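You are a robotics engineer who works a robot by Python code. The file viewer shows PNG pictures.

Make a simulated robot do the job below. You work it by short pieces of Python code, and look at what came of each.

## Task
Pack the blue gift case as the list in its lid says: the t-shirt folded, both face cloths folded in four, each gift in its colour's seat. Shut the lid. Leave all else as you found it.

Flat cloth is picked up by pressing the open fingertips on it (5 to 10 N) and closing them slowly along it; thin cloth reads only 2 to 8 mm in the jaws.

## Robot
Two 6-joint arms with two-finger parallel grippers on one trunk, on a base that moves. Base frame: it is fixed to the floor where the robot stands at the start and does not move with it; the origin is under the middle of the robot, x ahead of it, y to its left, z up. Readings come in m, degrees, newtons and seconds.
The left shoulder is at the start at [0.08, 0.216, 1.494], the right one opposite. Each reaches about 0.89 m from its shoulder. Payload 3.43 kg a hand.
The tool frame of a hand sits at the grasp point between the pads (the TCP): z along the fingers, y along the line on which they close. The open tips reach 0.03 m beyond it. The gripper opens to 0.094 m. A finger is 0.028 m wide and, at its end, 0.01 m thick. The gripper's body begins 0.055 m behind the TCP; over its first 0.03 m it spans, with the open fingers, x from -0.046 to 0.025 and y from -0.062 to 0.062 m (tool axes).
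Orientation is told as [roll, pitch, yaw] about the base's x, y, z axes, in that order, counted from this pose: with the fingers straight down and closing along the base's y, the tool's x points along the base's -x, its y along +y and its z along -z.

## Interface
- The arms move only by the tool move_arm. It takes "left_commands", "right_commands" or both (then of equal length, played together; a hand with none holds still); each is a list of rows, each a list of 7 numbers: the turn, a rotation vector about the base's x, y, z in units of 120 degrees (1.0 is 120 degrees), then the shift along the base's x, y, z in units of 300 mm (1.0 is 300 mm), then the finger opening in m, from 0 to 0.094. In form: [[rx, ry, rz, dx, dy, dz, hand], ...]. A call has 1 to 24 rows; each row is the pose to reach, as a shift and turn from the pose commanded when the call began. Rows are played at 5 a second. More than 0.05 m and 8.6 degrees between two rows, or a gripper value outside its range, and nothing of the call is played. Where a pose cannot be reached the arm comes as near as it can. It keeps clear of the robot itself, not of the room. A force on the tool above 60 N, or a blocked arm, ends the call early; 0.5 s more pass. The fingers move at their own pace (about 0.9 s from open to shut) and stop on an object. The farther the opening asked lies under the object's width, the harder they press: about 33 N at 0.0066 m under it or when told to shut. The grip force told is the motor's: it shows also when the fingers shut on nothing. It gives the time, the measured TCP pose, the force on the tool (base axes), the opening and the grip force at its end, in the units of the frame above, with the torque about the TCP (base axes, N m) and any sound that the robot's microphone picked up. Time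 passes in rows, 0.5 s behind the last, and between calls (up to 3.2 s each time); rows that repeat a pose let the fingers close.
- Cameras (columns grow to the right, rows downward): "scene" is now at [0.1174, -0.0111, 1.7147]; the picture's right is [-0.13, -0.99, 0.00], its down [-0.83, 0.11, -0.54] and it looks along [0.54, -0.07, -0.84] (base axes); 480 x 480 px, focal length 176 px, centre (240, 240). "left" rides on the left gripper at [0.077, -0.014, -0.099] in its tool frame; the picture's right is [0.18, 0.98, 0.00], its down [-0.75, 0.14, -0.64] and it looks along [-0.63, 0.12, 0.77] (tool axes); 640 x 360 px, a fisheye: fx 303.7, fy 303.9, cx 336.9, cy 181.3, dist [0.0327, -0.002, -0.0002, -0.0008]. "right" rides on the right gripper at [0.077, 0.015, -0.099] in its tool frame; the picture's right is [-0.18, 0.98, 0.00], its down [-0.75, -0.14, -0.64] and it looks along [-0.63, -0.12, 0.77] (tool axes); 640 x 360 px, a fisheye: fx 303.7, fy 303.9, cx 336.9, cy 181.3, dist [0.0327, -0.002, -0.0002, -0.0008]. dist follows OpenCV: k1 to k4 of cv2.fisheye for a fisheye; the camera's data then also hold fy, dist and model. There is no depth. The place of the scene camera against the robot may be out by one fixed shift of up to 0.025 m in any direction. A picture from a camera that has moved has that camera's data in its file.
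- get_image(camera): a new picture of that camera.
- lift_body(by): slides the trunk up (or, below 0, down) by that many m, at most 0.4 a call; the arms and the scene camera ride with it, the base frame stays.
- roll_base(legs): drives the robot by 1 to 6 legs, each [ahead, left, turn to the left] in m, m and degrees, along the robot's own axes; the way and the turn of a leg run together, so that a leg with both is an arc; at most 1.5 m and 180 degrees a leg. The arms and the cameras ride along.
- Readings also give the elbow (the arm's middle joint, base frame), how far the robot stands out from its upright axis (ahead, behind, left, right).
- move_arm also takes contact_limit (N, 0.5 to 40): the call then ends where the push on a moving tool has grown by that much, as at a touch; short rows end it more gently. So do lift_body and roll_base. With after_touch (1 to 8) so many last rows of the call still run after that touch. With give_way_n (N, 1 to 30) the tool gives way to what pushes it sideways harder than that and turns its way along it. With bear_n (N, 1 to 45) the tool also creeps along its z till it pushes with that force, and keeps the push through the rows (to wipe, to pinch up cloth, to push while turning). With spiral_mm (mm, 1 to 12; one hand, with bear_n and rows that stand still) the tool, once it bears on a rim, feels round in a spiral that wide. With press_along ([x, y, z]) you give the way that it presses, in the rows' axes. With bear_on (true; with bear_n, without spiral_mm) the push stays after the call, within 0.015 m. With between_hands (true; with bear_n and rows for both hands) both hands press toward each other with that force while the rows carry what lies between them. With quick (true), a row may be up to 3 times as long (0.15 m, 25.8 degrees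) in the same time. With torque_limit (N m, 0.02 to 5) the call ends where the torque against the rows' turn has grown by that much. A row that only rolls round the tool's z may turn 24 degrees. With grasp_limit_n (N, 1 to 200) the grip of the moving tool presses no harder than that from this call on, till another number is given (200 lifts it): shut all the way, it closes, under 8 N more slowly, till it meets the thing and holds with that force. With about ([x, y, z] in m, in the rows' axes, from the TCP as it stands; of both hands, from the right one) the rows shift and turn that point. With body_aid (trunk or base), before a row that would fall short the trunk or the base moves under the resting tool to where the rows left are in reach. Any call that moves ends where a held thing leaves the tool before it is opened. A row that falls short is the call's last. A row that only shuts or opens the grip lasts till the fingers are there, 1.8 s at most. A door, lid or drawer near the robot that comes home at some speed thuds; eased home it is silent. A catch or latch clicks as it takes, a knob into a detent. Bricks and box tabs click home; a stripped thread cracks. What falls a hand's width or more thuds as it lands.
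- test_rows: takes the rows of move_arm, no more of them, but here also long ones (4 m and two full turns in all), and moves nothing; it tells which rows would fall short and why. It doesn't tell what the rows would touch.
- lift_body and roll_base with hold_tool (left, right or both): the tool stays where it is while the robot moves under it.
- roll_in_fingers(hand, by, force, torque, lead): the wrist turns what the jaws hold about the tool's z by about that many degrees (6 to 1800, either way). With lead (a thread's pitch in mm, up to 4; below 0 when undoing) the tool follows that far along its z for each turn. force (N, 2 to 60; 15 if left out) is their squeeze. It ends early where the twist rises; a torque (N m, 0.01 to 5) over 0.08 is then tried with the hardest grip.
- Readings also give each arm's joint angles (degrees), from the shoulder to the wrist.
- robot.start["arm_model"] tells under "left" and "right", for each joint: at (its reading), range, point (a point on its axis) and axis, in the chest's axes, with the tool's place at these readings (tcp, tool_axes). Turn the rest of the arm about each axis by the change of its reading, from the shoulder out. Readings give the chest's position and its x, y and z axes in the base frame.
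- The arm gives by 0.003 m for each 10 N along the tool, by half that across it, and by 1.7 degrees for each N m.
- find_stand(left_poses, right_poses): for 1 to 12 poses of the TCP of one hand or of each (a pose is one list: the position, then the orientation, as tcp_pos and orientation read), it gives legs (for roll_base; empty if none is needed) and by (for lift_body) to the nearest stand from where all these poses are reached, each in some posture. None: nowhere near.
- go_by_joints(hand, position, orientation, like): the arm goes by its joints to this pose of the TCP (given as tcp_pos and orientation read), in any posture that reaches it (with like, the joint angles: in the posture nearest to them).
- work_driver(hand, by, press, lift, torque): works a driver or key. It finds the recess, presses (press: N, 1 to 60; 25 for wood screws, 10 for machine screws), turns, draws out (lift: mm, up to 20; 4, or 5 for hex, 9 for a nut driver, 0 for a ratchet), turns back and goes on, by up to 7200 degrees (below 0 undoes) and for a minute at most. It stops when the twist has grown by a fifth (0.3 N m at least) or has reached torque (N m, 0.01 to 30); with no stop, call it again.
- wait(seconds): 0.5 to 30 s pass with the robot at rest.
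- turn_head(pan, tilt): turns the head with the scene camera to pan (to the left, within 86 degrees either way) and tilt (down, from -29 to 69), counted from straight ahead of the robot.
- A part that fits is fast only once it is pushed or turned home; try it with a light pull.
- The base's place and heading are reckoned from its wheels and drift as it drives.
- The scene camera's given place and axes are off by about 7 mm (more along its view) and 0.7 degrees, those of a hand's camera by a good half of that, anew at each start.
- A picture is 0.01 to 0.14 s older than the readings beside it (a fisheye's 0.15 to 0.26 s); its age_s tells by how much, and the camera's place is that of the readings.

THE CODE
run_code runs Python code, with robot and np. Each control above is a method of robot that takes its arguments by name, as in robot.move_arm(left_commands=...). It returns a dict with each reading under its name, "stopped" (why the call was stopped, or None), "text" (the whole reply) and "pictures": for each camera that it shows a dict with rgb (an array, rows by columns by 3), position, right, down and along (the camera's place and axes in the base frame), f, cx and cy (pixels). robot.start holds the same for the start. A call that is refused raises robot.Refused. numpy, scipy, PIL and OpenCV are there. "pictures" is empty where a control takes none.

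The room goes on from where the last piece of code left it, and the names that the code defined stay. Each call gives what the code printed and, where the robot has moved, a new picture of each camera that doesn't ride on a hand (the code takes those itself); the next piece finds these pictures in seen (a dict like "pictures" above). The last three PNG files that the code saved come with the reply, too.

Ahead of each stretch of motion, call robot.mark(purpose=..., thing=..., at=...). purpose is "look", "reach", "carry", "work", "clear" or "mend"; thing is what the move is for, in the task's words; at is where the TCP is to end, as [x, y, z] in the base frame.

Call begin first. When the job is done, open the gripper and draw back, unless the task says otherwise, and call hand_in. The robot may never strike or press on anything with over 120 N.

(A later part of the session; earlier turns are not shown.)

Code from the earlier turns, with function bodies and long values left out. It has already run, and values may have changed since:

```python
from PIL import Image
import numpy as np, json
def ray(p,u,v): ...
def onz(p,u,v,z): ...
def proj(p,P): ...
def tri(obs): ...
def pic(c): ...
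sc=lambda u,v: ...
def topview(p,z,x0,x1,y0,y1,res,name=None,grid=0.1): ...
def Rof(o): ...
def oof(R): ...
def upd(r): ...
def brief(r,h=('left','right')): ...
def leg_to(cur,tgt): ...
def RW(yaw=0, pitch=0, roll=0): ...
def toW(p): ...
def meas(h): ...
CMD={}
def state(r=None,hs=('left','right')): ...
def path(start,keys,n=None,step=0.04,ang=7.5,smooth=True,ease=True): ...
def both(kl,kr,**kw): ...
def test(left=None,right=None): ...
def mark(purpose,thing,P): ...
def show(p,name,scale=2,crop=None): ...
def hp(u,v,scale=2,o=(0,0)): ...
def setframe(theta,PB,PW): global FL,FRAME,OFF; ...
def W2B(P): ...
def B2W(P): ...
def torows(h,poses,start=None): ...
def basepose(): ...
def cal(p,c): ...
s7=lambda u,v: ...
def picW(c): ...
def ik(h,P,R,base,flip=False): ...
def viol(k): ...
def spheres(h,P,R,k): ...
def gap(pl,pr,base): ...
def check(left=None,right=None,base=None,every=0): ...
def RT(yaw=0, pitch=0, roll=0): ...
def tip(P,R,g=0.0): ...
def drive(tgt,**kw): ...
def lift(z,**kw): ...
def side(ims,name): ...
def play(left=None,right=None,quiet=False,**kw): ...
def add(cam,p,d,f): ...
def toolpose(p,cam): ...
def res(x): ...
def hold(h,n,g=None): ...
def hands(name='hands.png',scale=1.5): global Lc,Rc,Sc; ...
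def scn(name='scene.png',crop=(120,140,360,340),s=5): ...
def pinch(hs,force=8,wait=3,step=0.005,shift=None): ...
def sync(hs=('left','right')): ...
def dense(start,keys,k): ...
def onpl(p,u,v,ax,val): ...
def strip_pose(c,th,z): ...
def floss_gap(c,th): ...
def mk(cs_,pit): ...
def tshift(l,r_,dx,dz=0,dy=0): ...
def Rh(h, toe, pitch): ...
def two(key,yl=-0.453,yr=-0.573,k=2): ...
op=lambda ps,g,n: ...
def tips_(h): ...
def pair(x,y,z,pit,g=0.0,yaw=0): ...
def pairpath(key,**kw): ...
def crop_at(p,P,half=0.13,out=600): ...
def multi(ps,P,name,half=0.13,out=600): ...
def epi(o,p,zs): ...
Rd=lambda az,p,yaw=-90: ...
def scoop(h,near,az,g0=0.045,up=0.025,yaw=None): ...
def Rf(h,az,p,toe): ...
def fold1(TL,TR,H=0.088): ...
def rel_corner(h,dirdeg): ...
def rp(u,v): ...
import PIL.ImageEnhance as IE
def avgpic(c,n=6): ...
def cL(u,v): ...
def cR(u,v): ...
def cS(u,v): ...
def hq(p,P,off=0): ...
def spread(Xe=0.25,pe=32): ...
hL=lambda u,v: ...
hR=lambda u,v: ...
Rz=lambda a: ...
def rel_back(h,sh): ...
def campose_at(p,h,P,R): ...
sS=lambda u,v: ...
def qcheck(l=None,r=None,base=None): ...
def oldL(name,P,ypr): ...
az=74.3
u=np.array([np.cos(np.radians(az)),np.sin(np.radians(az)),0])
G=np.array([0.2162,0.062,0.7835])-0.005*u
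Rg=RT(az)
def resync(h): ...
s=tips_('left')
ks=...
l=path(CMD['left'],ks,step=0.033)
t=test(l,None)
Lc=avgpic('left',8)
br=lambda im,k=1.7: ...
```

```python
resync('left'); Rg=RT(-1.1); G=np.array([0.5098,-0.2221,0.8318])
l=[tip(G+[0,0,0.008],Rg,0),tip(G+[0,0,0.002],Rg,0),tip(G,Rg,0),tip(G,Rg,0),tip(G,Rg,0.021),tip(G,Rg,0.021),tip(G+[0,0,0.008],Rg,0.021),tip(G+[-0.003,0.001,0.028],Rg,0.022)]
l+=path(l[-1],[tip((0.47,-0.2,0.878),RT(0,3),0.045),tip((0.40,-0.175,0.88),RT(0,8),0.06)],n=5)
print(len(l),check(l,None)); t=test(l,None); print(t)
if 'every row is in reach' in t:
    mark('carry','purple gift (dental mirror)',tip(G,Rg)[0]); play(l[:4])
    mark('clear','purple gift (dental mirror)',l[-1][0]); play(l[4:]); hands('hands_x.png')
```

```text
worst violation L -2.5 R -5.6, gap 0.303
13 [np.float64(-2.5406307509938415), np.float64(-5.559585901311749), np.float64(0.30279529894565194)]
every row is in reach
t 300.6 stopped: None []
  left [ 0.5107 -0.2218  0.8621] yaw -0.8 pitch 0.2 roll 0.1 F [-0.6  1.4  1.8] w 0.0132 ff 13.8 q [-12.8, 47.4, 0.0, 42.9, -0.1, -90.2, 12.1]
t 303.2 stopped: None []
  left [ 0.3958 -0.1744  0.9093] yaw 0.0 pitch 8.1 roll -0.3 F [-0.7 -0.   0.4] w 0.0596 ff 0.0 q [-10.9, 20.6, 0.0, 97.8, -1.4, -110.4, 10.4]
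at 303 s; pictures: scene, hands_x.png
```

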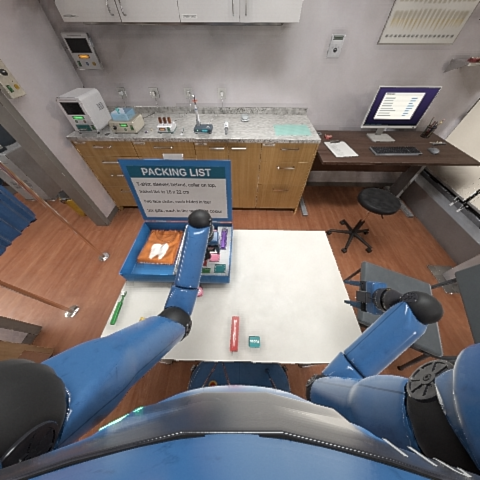

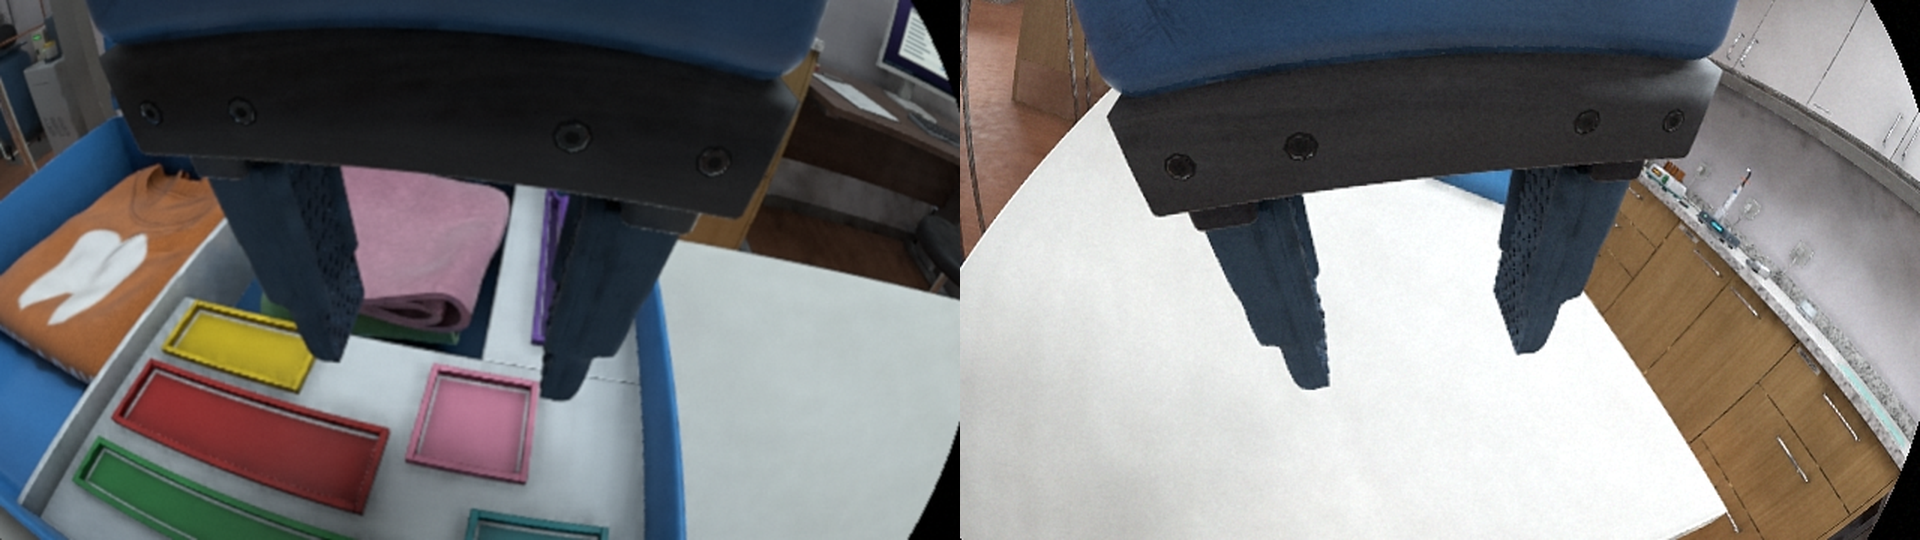

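```python
L_x=avgpic('left',8)
mark('reach','pink gift (stamp)',(0.25,-0.125,0.82)); lift(1.42); state(); hands('hands_y.png'); L_y=avgpic('left',8); R_y=avgpic('right',4); S_y=avgpic('scene',4)
side([br(topview(p,0.830,0.29,0.46,-0.27,-0.01,0.00028,None,0.02),1.4) for p in(L_x,L_y)],'seats_xy.png')
```

```text
None base [-0.164 -0.302 -0.062  1.42 ]
  left [ 0.3959 -0.1748  1.009 ] yaw 0.0 pitch 8.0 roll -0.3 F [-0.3  0.1  0. ] w 0.0596 ff 0.1 q [-11.0, 20.7, 0.0, 97.6, -1.4, -110.3, 10.5]
  right [ 0.1963 -0.7128  1.0196] yaw 90.2 pitch 10.1 roll -30.0 F [-1.7 -1.5 -2. ] w 0.0592 ff 0.0 q [51.7, -5.7, 0.0, 128.0, 30.7, -107.3, -126.1]
at 305 s; pictures: scene, hands_y.png, seats_xy.png
```

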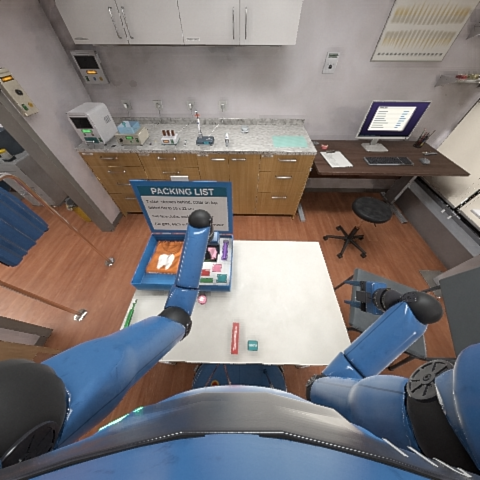

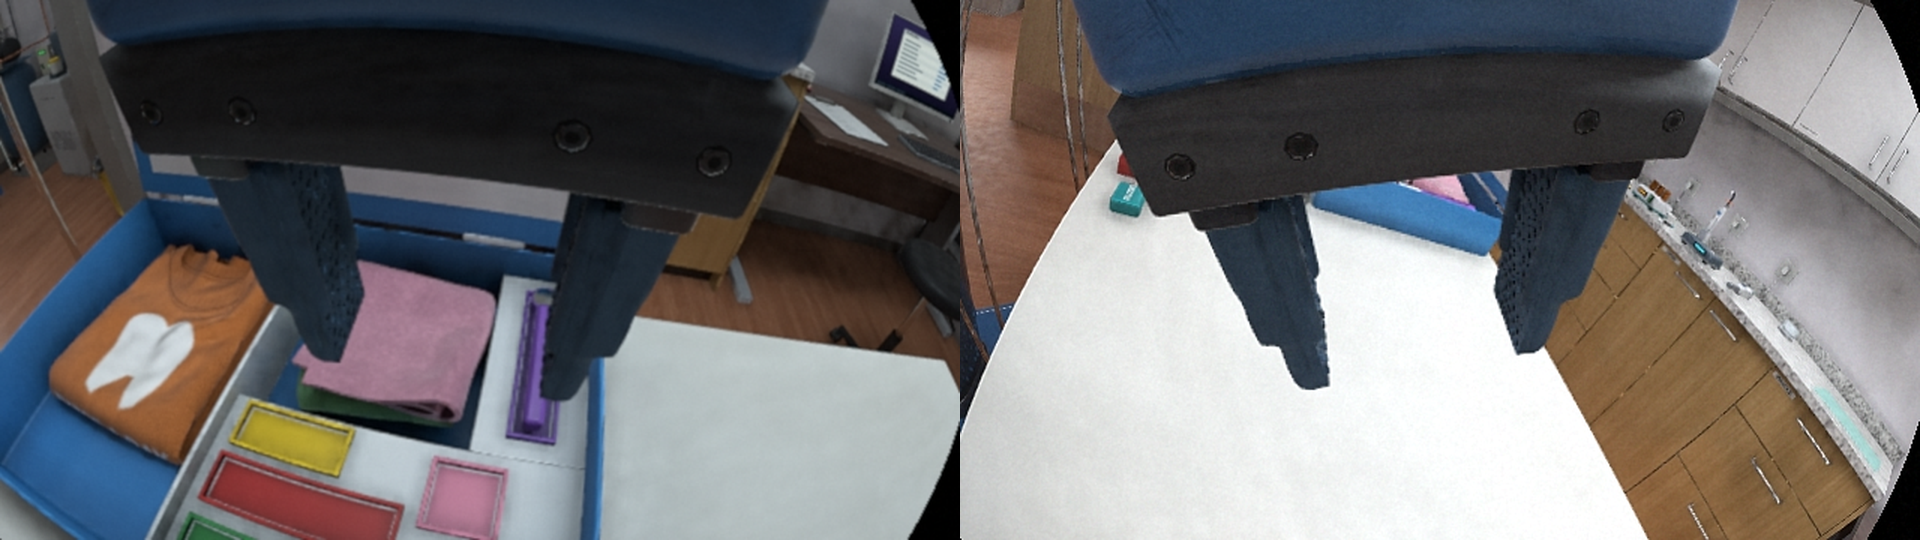

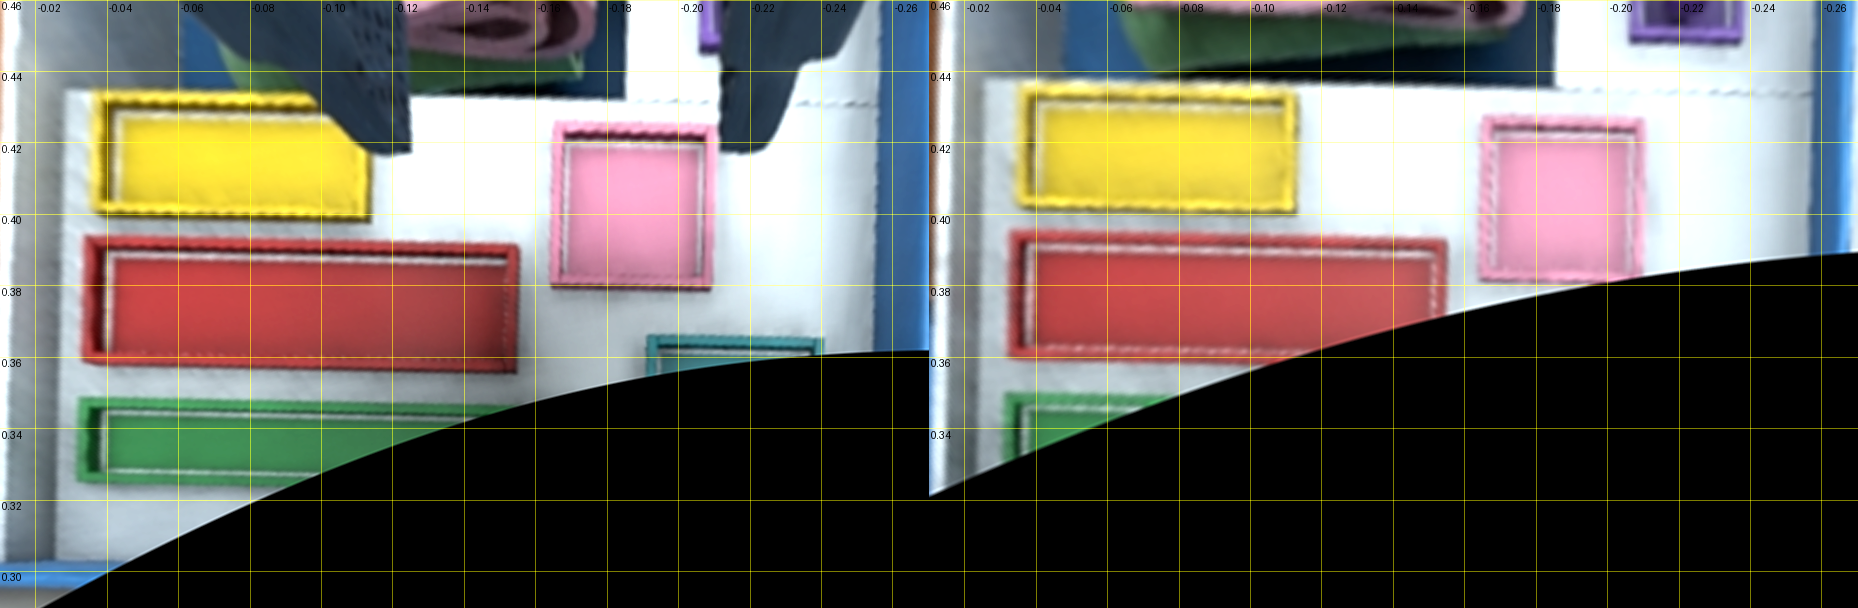

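```python
br(Image.fromarray(L_y['rgb']).rotate(180).crop((320,180,400,305)).resize((560,875),Image.BICUBIC)).save('mirror_in.png')
ks=[tip((0.31,-0.145,0.925),RT(-1,5),0.06),tip((0.258,-0.127,0.875),RT(-1,1),0.06),tip((0.25,-0.125,0.835),RT(-1,0),0.06)]
l=path(CMD['left'],ks,step=0.033)
print(len(l),check(l,None)); t=test(l,None); print(t)
if 'every row is in reach' in t:
    mark('reach','pink gift (stamp)',(0.25,-0.125,0.82)); play(l); hands('hands_z.png'); Lc=avgpic('left',5); L_z=Lc
    side([br(topview(Lc,z,0.21,0.29,-0.165,-0.085,0.00013,None,0.01),1.3) for z in(0.78,0.80,0.806)],'top_z.png')
```

```text
worst violation L -2.1 R -5.7, gap 0.305
7 [np.float64(-2.1125253939774638), np.float64(-5.749399418792095), np.float64(0.30463227611351323)]
every row is in reach
t 306.9 stopped: None []
  left [ 0.25   -0.1243  0.866 ] yaw -0.9 pitch -0.1 roll 0.2 F [-1.5 -0.7  0. ] w 0.0596 ff 0.0 q [-6.6, -3.1, 0.0, 102.4, -0.2, -99.4, 5.8]
at 307 s; pictures: scene, mirror_in.png, hands_z.png, top_z.png
```

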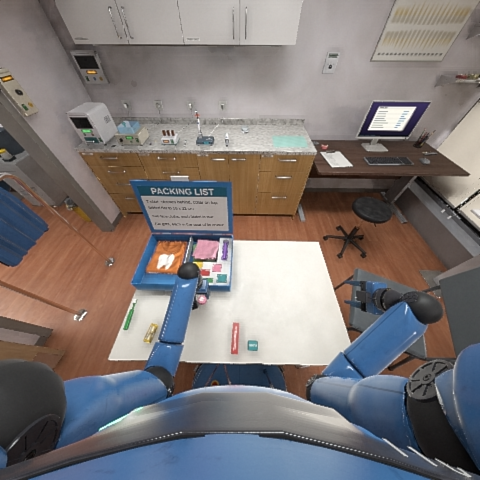

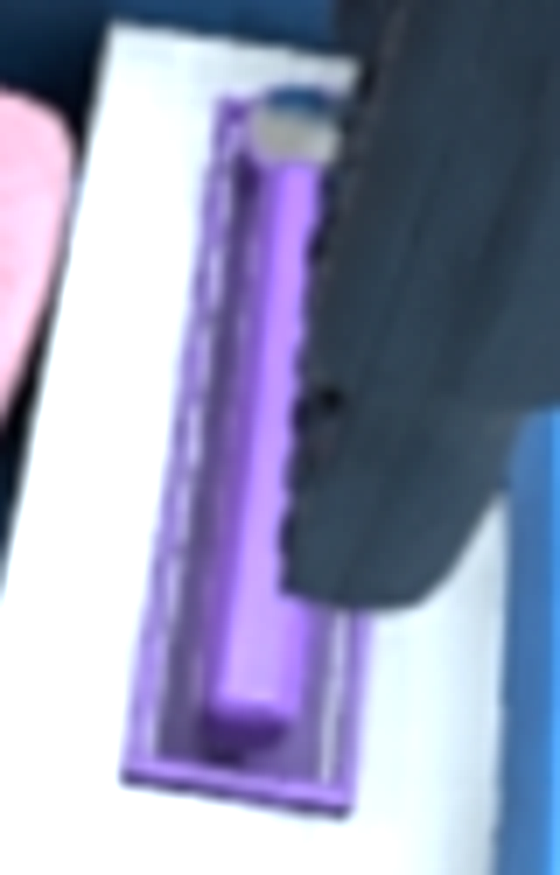

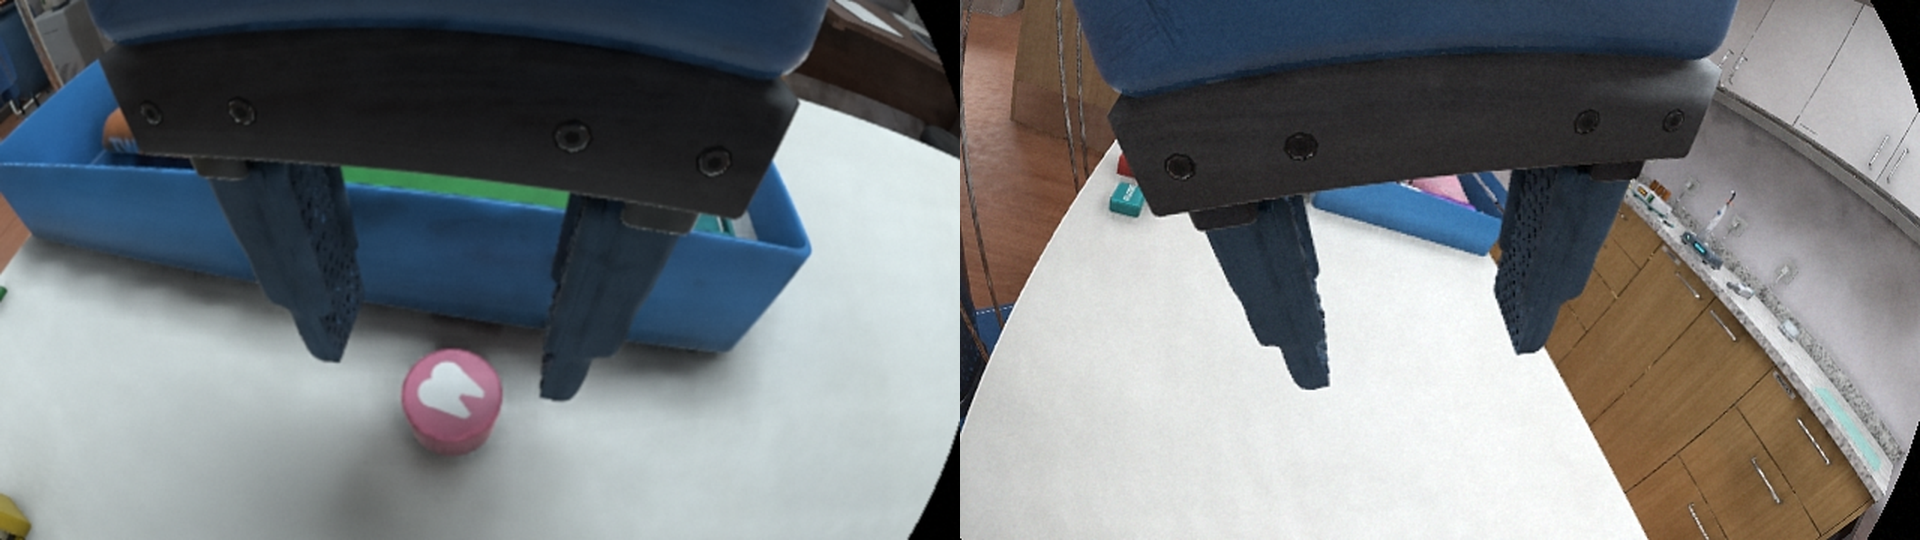

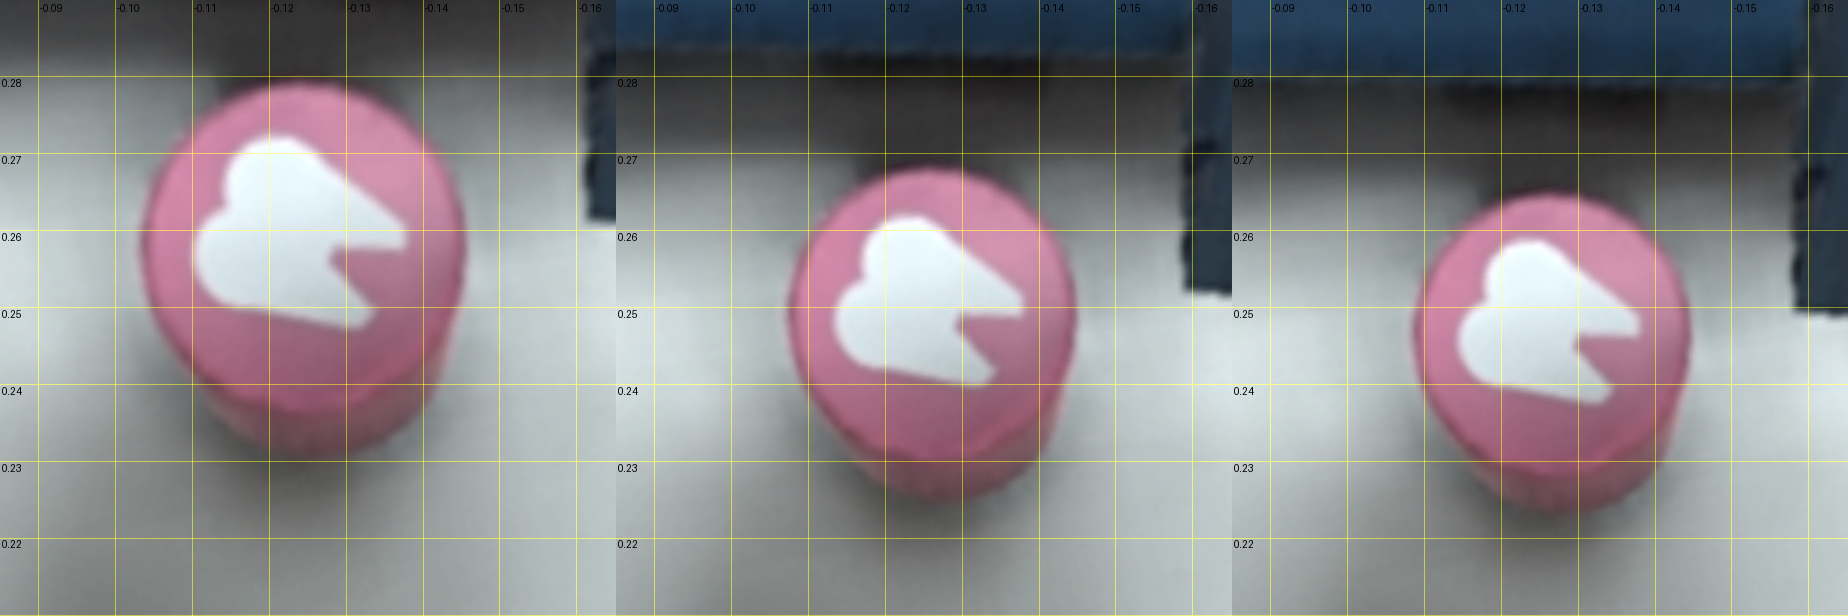

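```python
resync('left'); Rg=RT(-1); G=np.array([0.2485,-0.1263,0.789])
l=path(CMD['left'],[tip(G,Rg,0.052)],n=4); l+=[tip(G,Rg,0.052),tip(G,Rg,0.0)]
mark('reach','pink gift (stamp)',l[-1][0]); play(l,grasp_limit_n=15); L_a1=avgpic('left',4); P_a1=meas('left')[0].copy()
ks=[tip(G+[0,0,0.04],Rg),tip((0.262,-0.131,0.874),Rg),tip((0.31,-0.15,0.888),Rg),tip((0.375,-0.177,0.873),Rg),tip((0.4025,-0.1874,0.848),Rg)]
l=path(CMD['left'],ks,step=0.03)
print(len(l),check(l,None)); t=test(l,None); print(t)
if 'every row is in reach' in t:
    mark('carry','pink gift (stamp)',(0.4025,-0.1874,0.864)); play(l); hands('hands_a2.png'); Lc=avgpic('left',8)
    side([br(topview(L_a1,0.802,0.21,0.29,-0.165,-0.085,0.00013,None,0.01),1.3),br(topview(Lc,0.830,0.36,0.44,-0.228,-0.148,0.00013,None,0.01),1.5),br(topview(Lc,0.861,0.36,0.44,-0.228,-0.148,0.00013,None,0.01),1.5)],'top_a2.png')
```

```text
t 309.6 stopped: None []
  left [ 0.2489 -0.1265  0.8184] yaw -1.4 pitch 0.2 roll -0.2 F [-0.6  2.5  0.9] w 0.0366 ff 13.1 q [-6.7, -3.2, 0.0, 93.9, 0.2, -90.6, 5.4]
worst violation L -5.9 R -5.8, gap 0.303
9 [np.float64(-5.9417906558146285), np.float64(-5.756482593014979), np.float64(0.3031262221372667)]
every row is in reach
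t 311.8 stopped: None []
  left [ 0.4035 -0.1878  0.8773] yaw -1.4 pitch 0.2 roll -0.2 F [-1.  0.  1.] w 0.0366 ff 12.8 q [-11.7, 23.5, 0.0, 69.6, 0.2, -92.9, 10.4]
at 312 s; pictures: scene, hands_a2.png, top_a2.png
```

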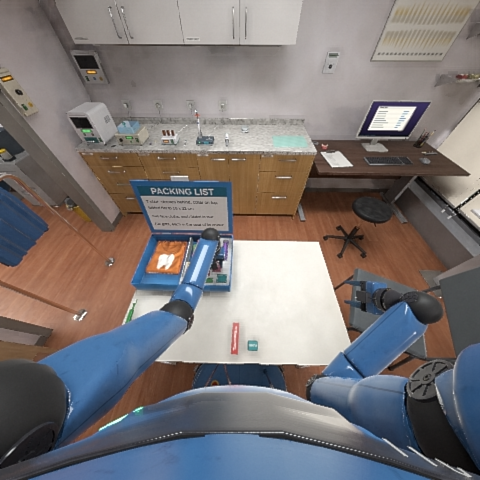

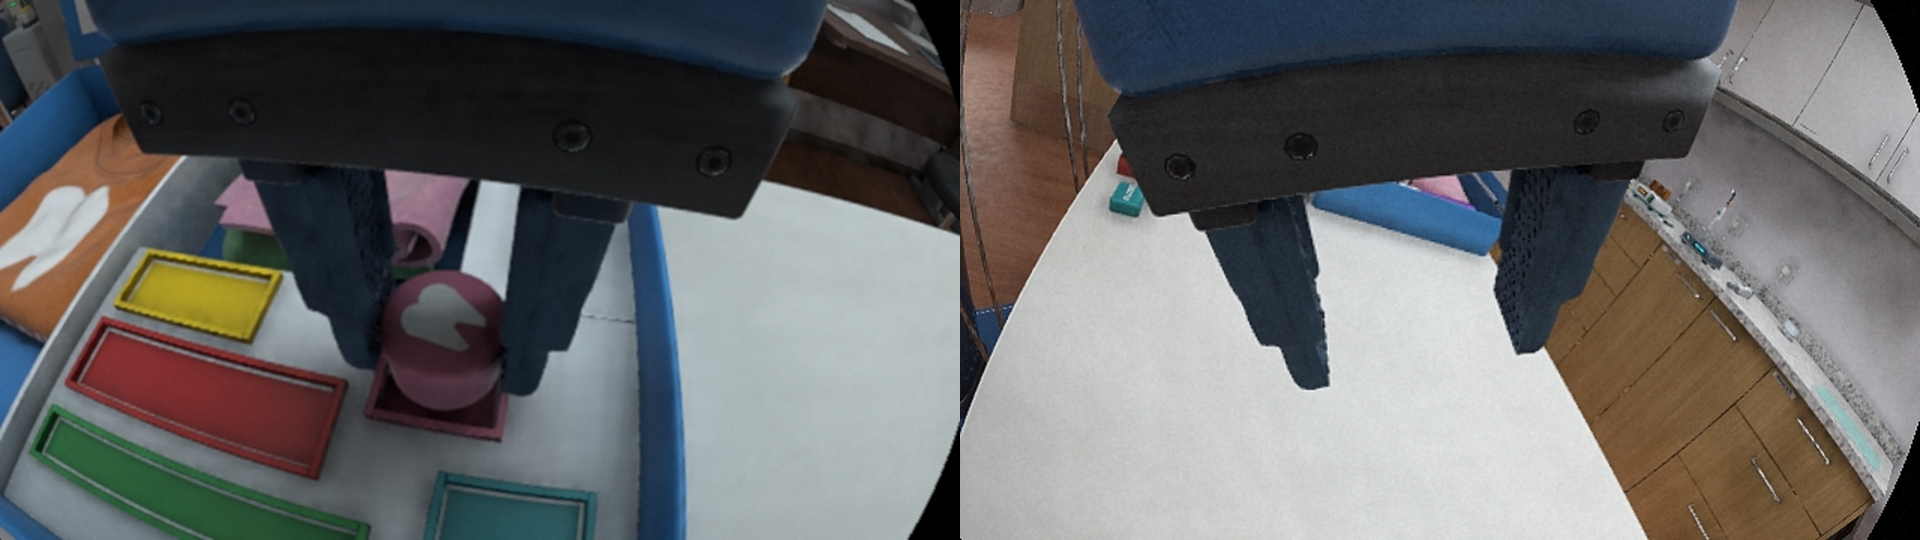

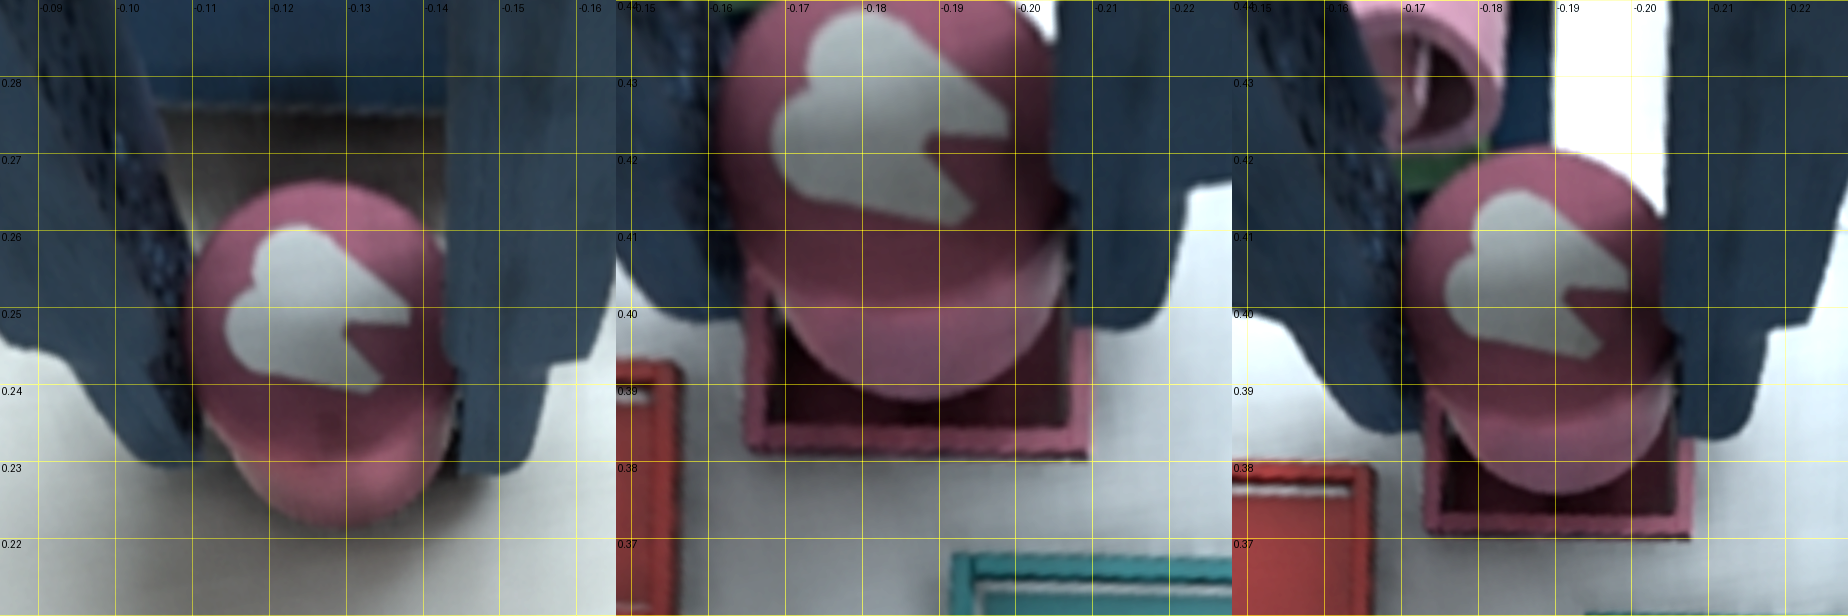

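```python
L_a2=Lc; resync('left'); G=np.array([0.4046,-0.1873,0.8335])
l=[tip(G+[0,0,0.009],Rg,0),tip(G+[0,0,0.004],Rg,0),tip(G,Rg,0)]
mark('carry','pink gift (stamp)',l[-1][0]); play(l,contact_limit=7); hands('hands_a3.png'); L_a3=avgpic('left',8)
br(topview(L_a3,0.830,0.29,0.45,-0.27,-0.01,0.00015,None,0.01),1.5).save('seats_a3.png')
```

```text
t 312.8 stopped: None []
  left [ 0.4033 -0.1873  0.8653] yaw -0.9 pitch 0.2 roll 0.2 F [-1.7  1.1  3.9] w 0.0366 ff 13.4 q [-11.8, 23.8, 0.0, 66.9, -0.2, -90.5, 11.0]
at 313 s; pictures: scene, hands_a3.png, seats_a3.png
```

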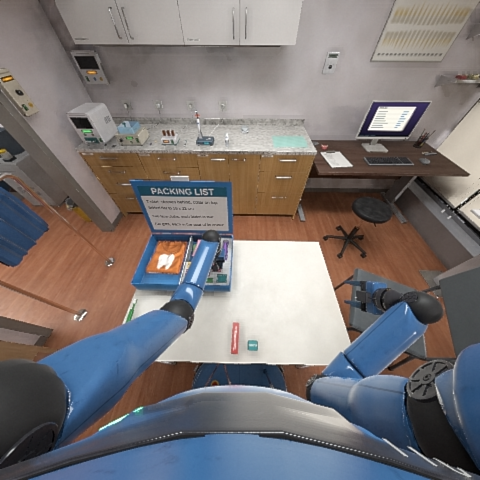

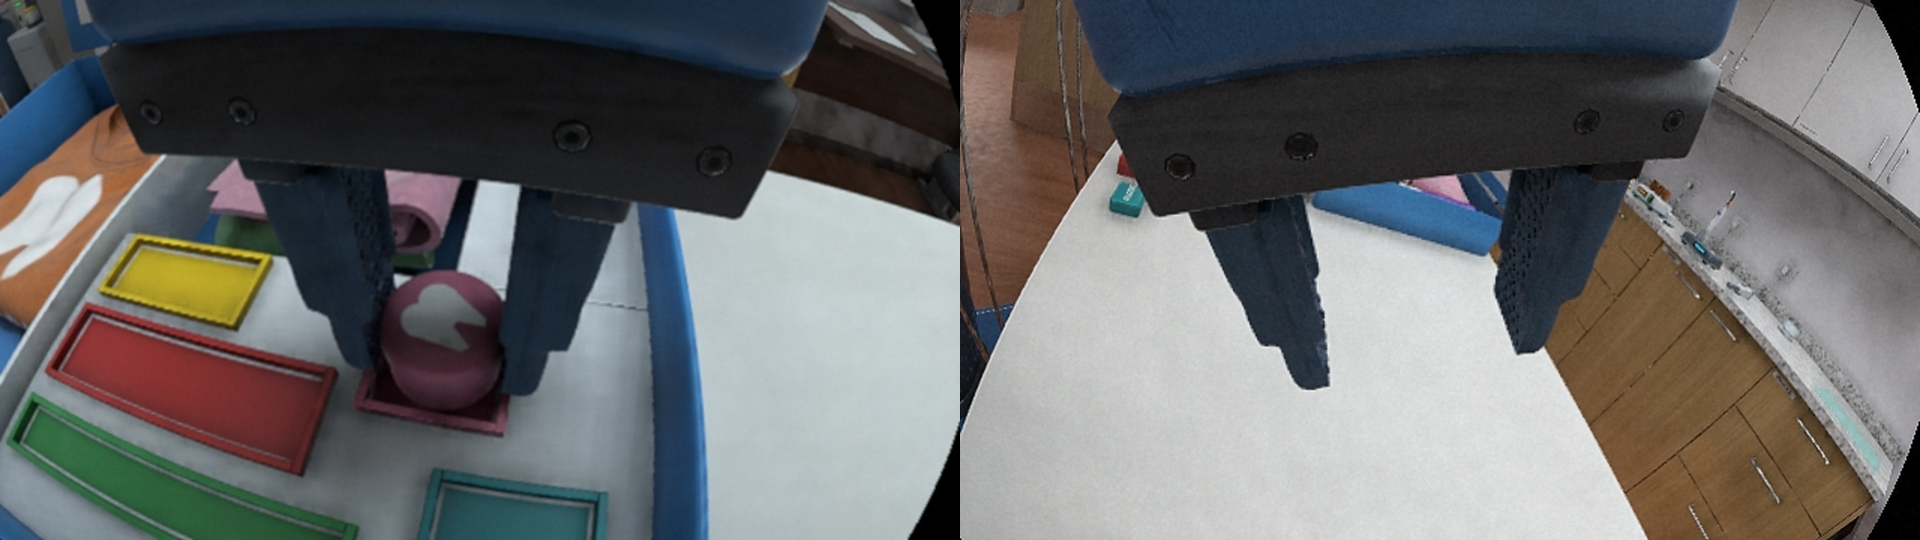

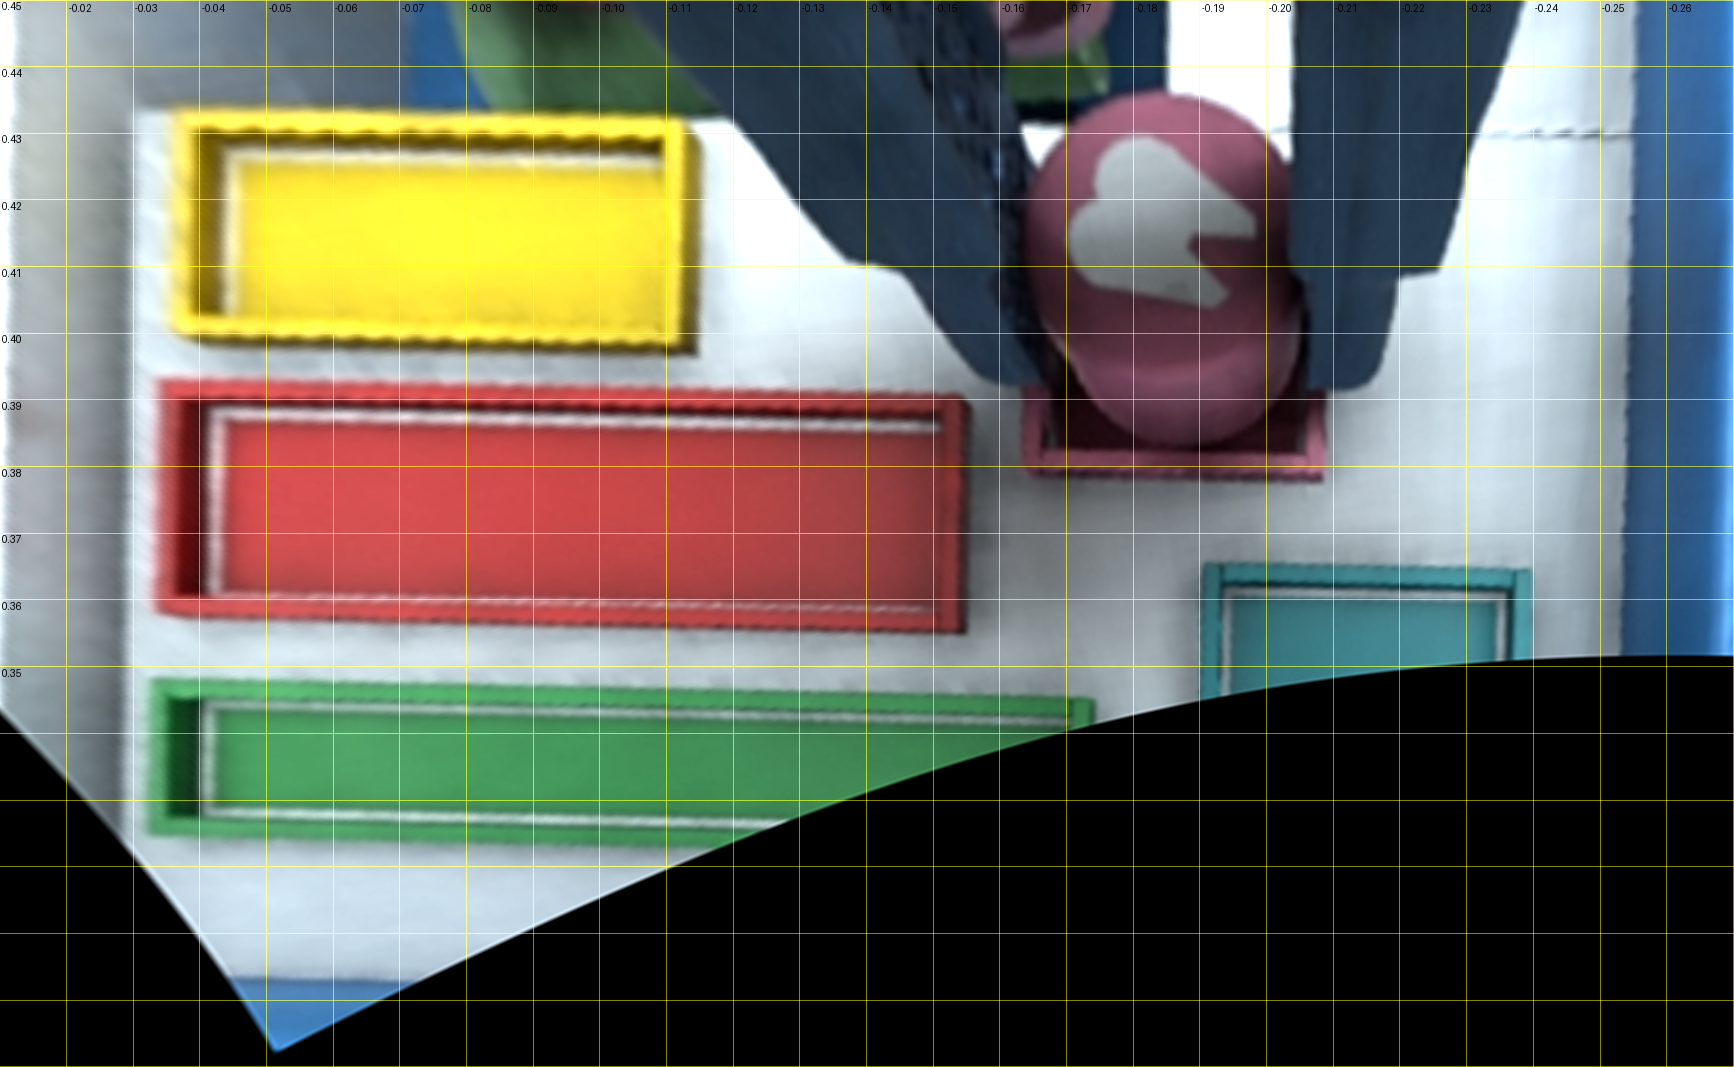

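```python
resync('left'); s=tips_('left'); R0=CMD['left'][1]
l=[tip(s,R0,0.046),tip(s,R0,0.046),tip(s+[0,0,0.01],R0,0.048),tip(s+[-0.002,0.002,0.032],R0,0.05)]
l2=path(l[-1],[tip((0.37,-0.14,0.90),RT(-1,1),0.05),tip((0.27,0.03,0.905),RT(0,1),0.048),tip((0.195,0.16,0.875),RT(0,0),0.045),tip((0.18,0.192,0.83),RT(0,0),0.042)],step=0.04)
print(len(l2),check(l+l2,None)); t=test(l+l2,None); print(t)
if 'every row is in reach' in t:
    mark('clear','pink gift (stamp)',l[-1][0]); play(l); L_a4=picW('left')
    mark('reach','green gift (toothbrush)',(0.18,0.192,0.814)); play(l2); hands('hands_a5.png'); Lc=avgpic('left',6); L_a5=Lc; S_a5=avgpic('scene',5)
    side([br(topview(Lc,z,0.11,0.28,0.165,0.225,0.0002,None,0.01),1.2) for z in(0.78,0.787,0.794)]+[br(Image.fromarray(L_a4['rgb']).rotate(180).crop((220,120,420,330)).resize((810,850),Image.BICUBIC))],'top_a5.png')
```

```text
worst violation L -2.9 R -5.8, gap 0.303
12 [np.float64(-2.8792915982611618), np.float64(-5.825367117157356), np.float64(0.3032019589937191)]
every row is in reach
t 314.5 stopped: None []
  left [ 0.4018 -0.1849  0.8956] yaw -0.9 pitch -0.3 roll 0.2 F [-0.8 -0.7  2. ] w 0.0496 ff 0.1 q [-11.5, 23.3, 0.0, 73.2, -0.1, -96.8, 10.7]
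t 317.5 stopped: None []
  left [0.1803 0.1917 0.8583] yaw 0.1 pitch -0.5 roll -0.1 F [0.2 0.4 0.5] w 0.0416 ff 0.1 q [46.3, 4.5, 0.0, 92.4, -0.3, -97.3, -46.2]
at 317 s; pictures: scene, hands_a5.png, top_a5.png
```

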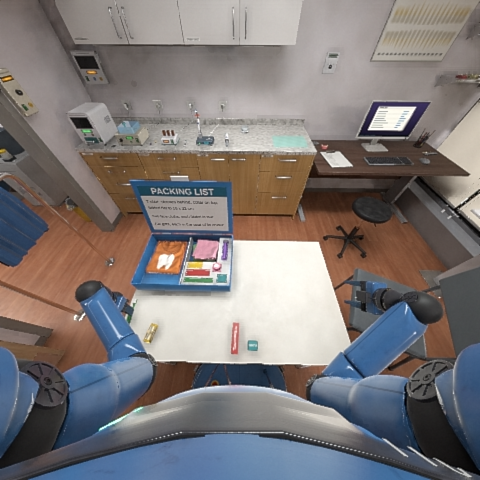

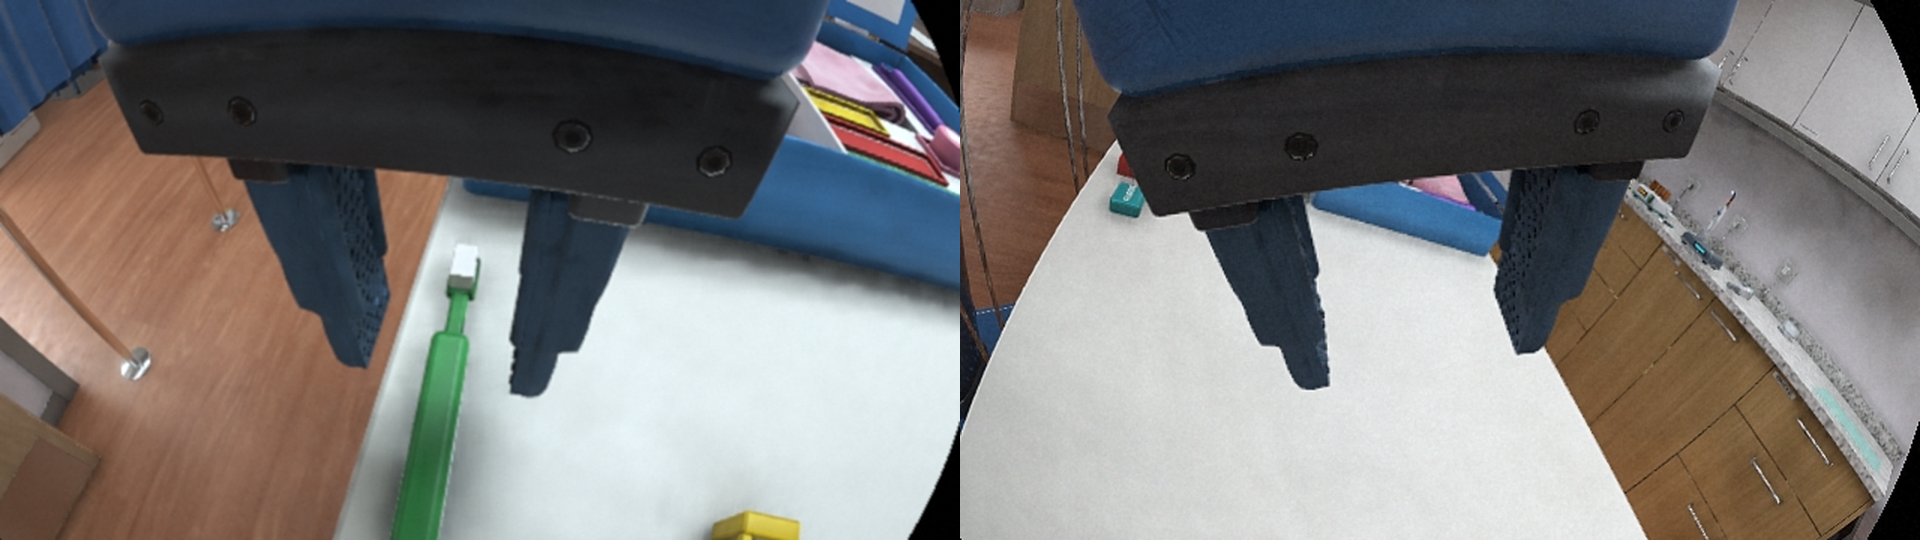

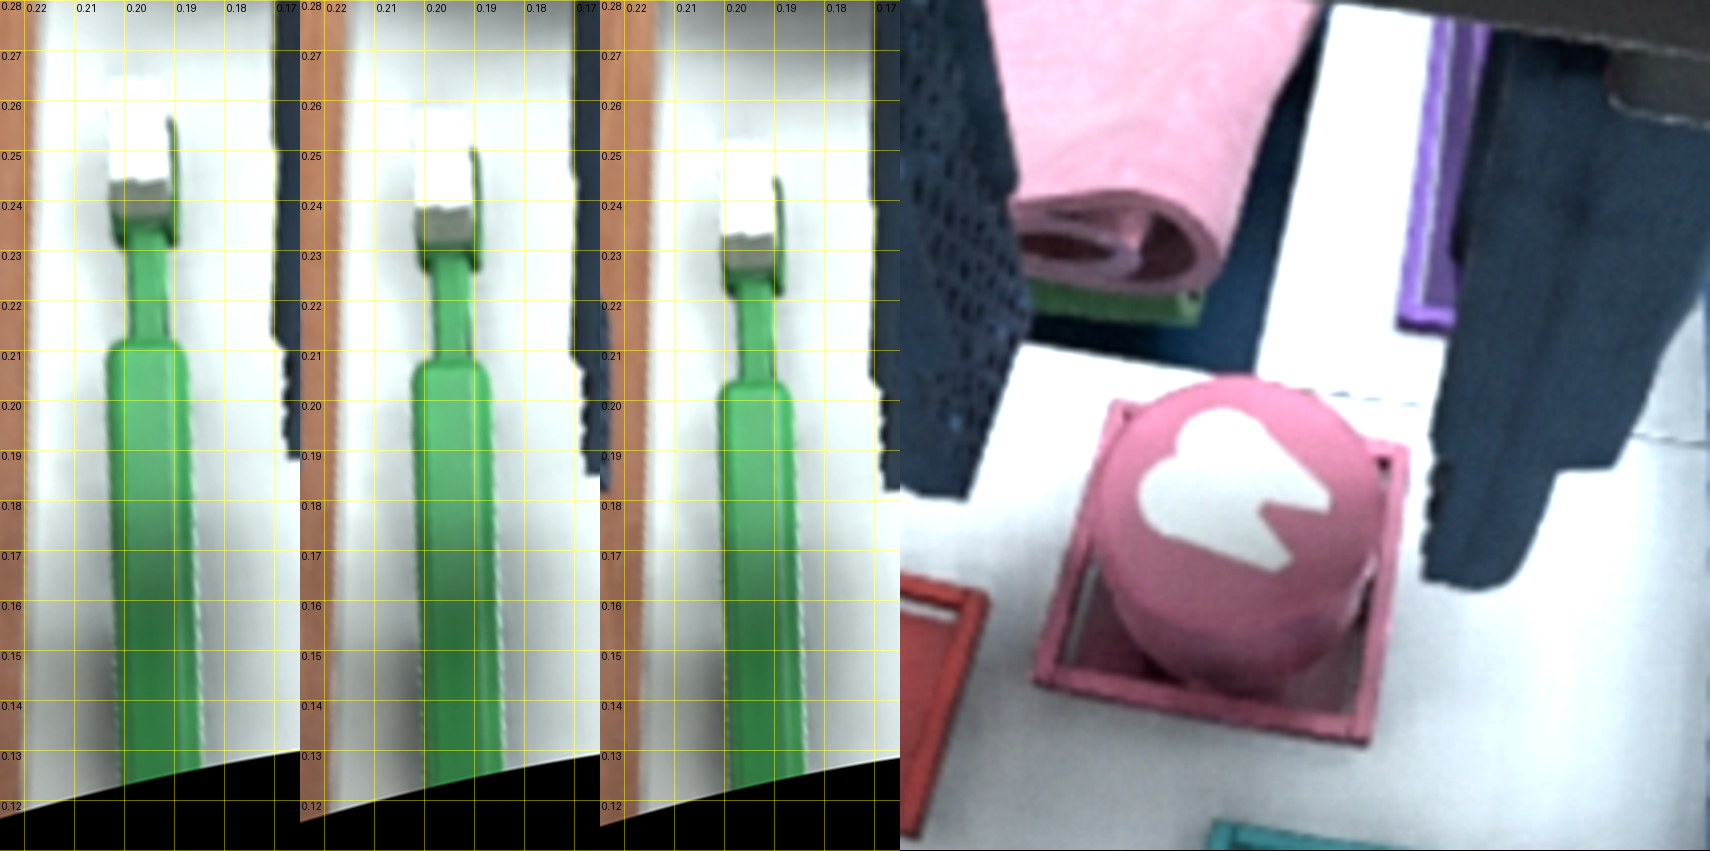

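```python
resync('left'); Rg=RT(1.5); G=np.array([0.173,0.1937,0.7845])
l=path(CMD['left'],[tip(G,Rg,0.032)],n=4); l+=[tip(G,Rg,0.032),tip(G,Rg,0.0)]
mark('reach','green gift (toothbrush)',l[-1][0]); play(l,grasp_limit_n=15); Lc=avgpic('left',6); L_a6=Lc; P_a6=meas('left')
side([br(topview(Lc,z,0.10,0.28,0.165,0.225,0.0002,None,0.01),1.2) for z in(0.78,0.787,0.794)]+[br(Image.fromarray(Lc['rgb']).rotate(180).crop((200,100,400,360)).resize((692,900),Image.BICUBIC),1.3)],'top_a6.png')
```

```text
t 320.5 stopped: None []
  left [0.173  0.1943 0.8154] yaw 1.4 pitch 0.3 roll -0.2 F [0.2 0.8 0.9] w 0.0152 ff 16.3 q [47.7, 4.1, 0.0, 85.1, 0.3, -89.2, -46.2]
at 320 s; pictures: scene, top_a6.png
```

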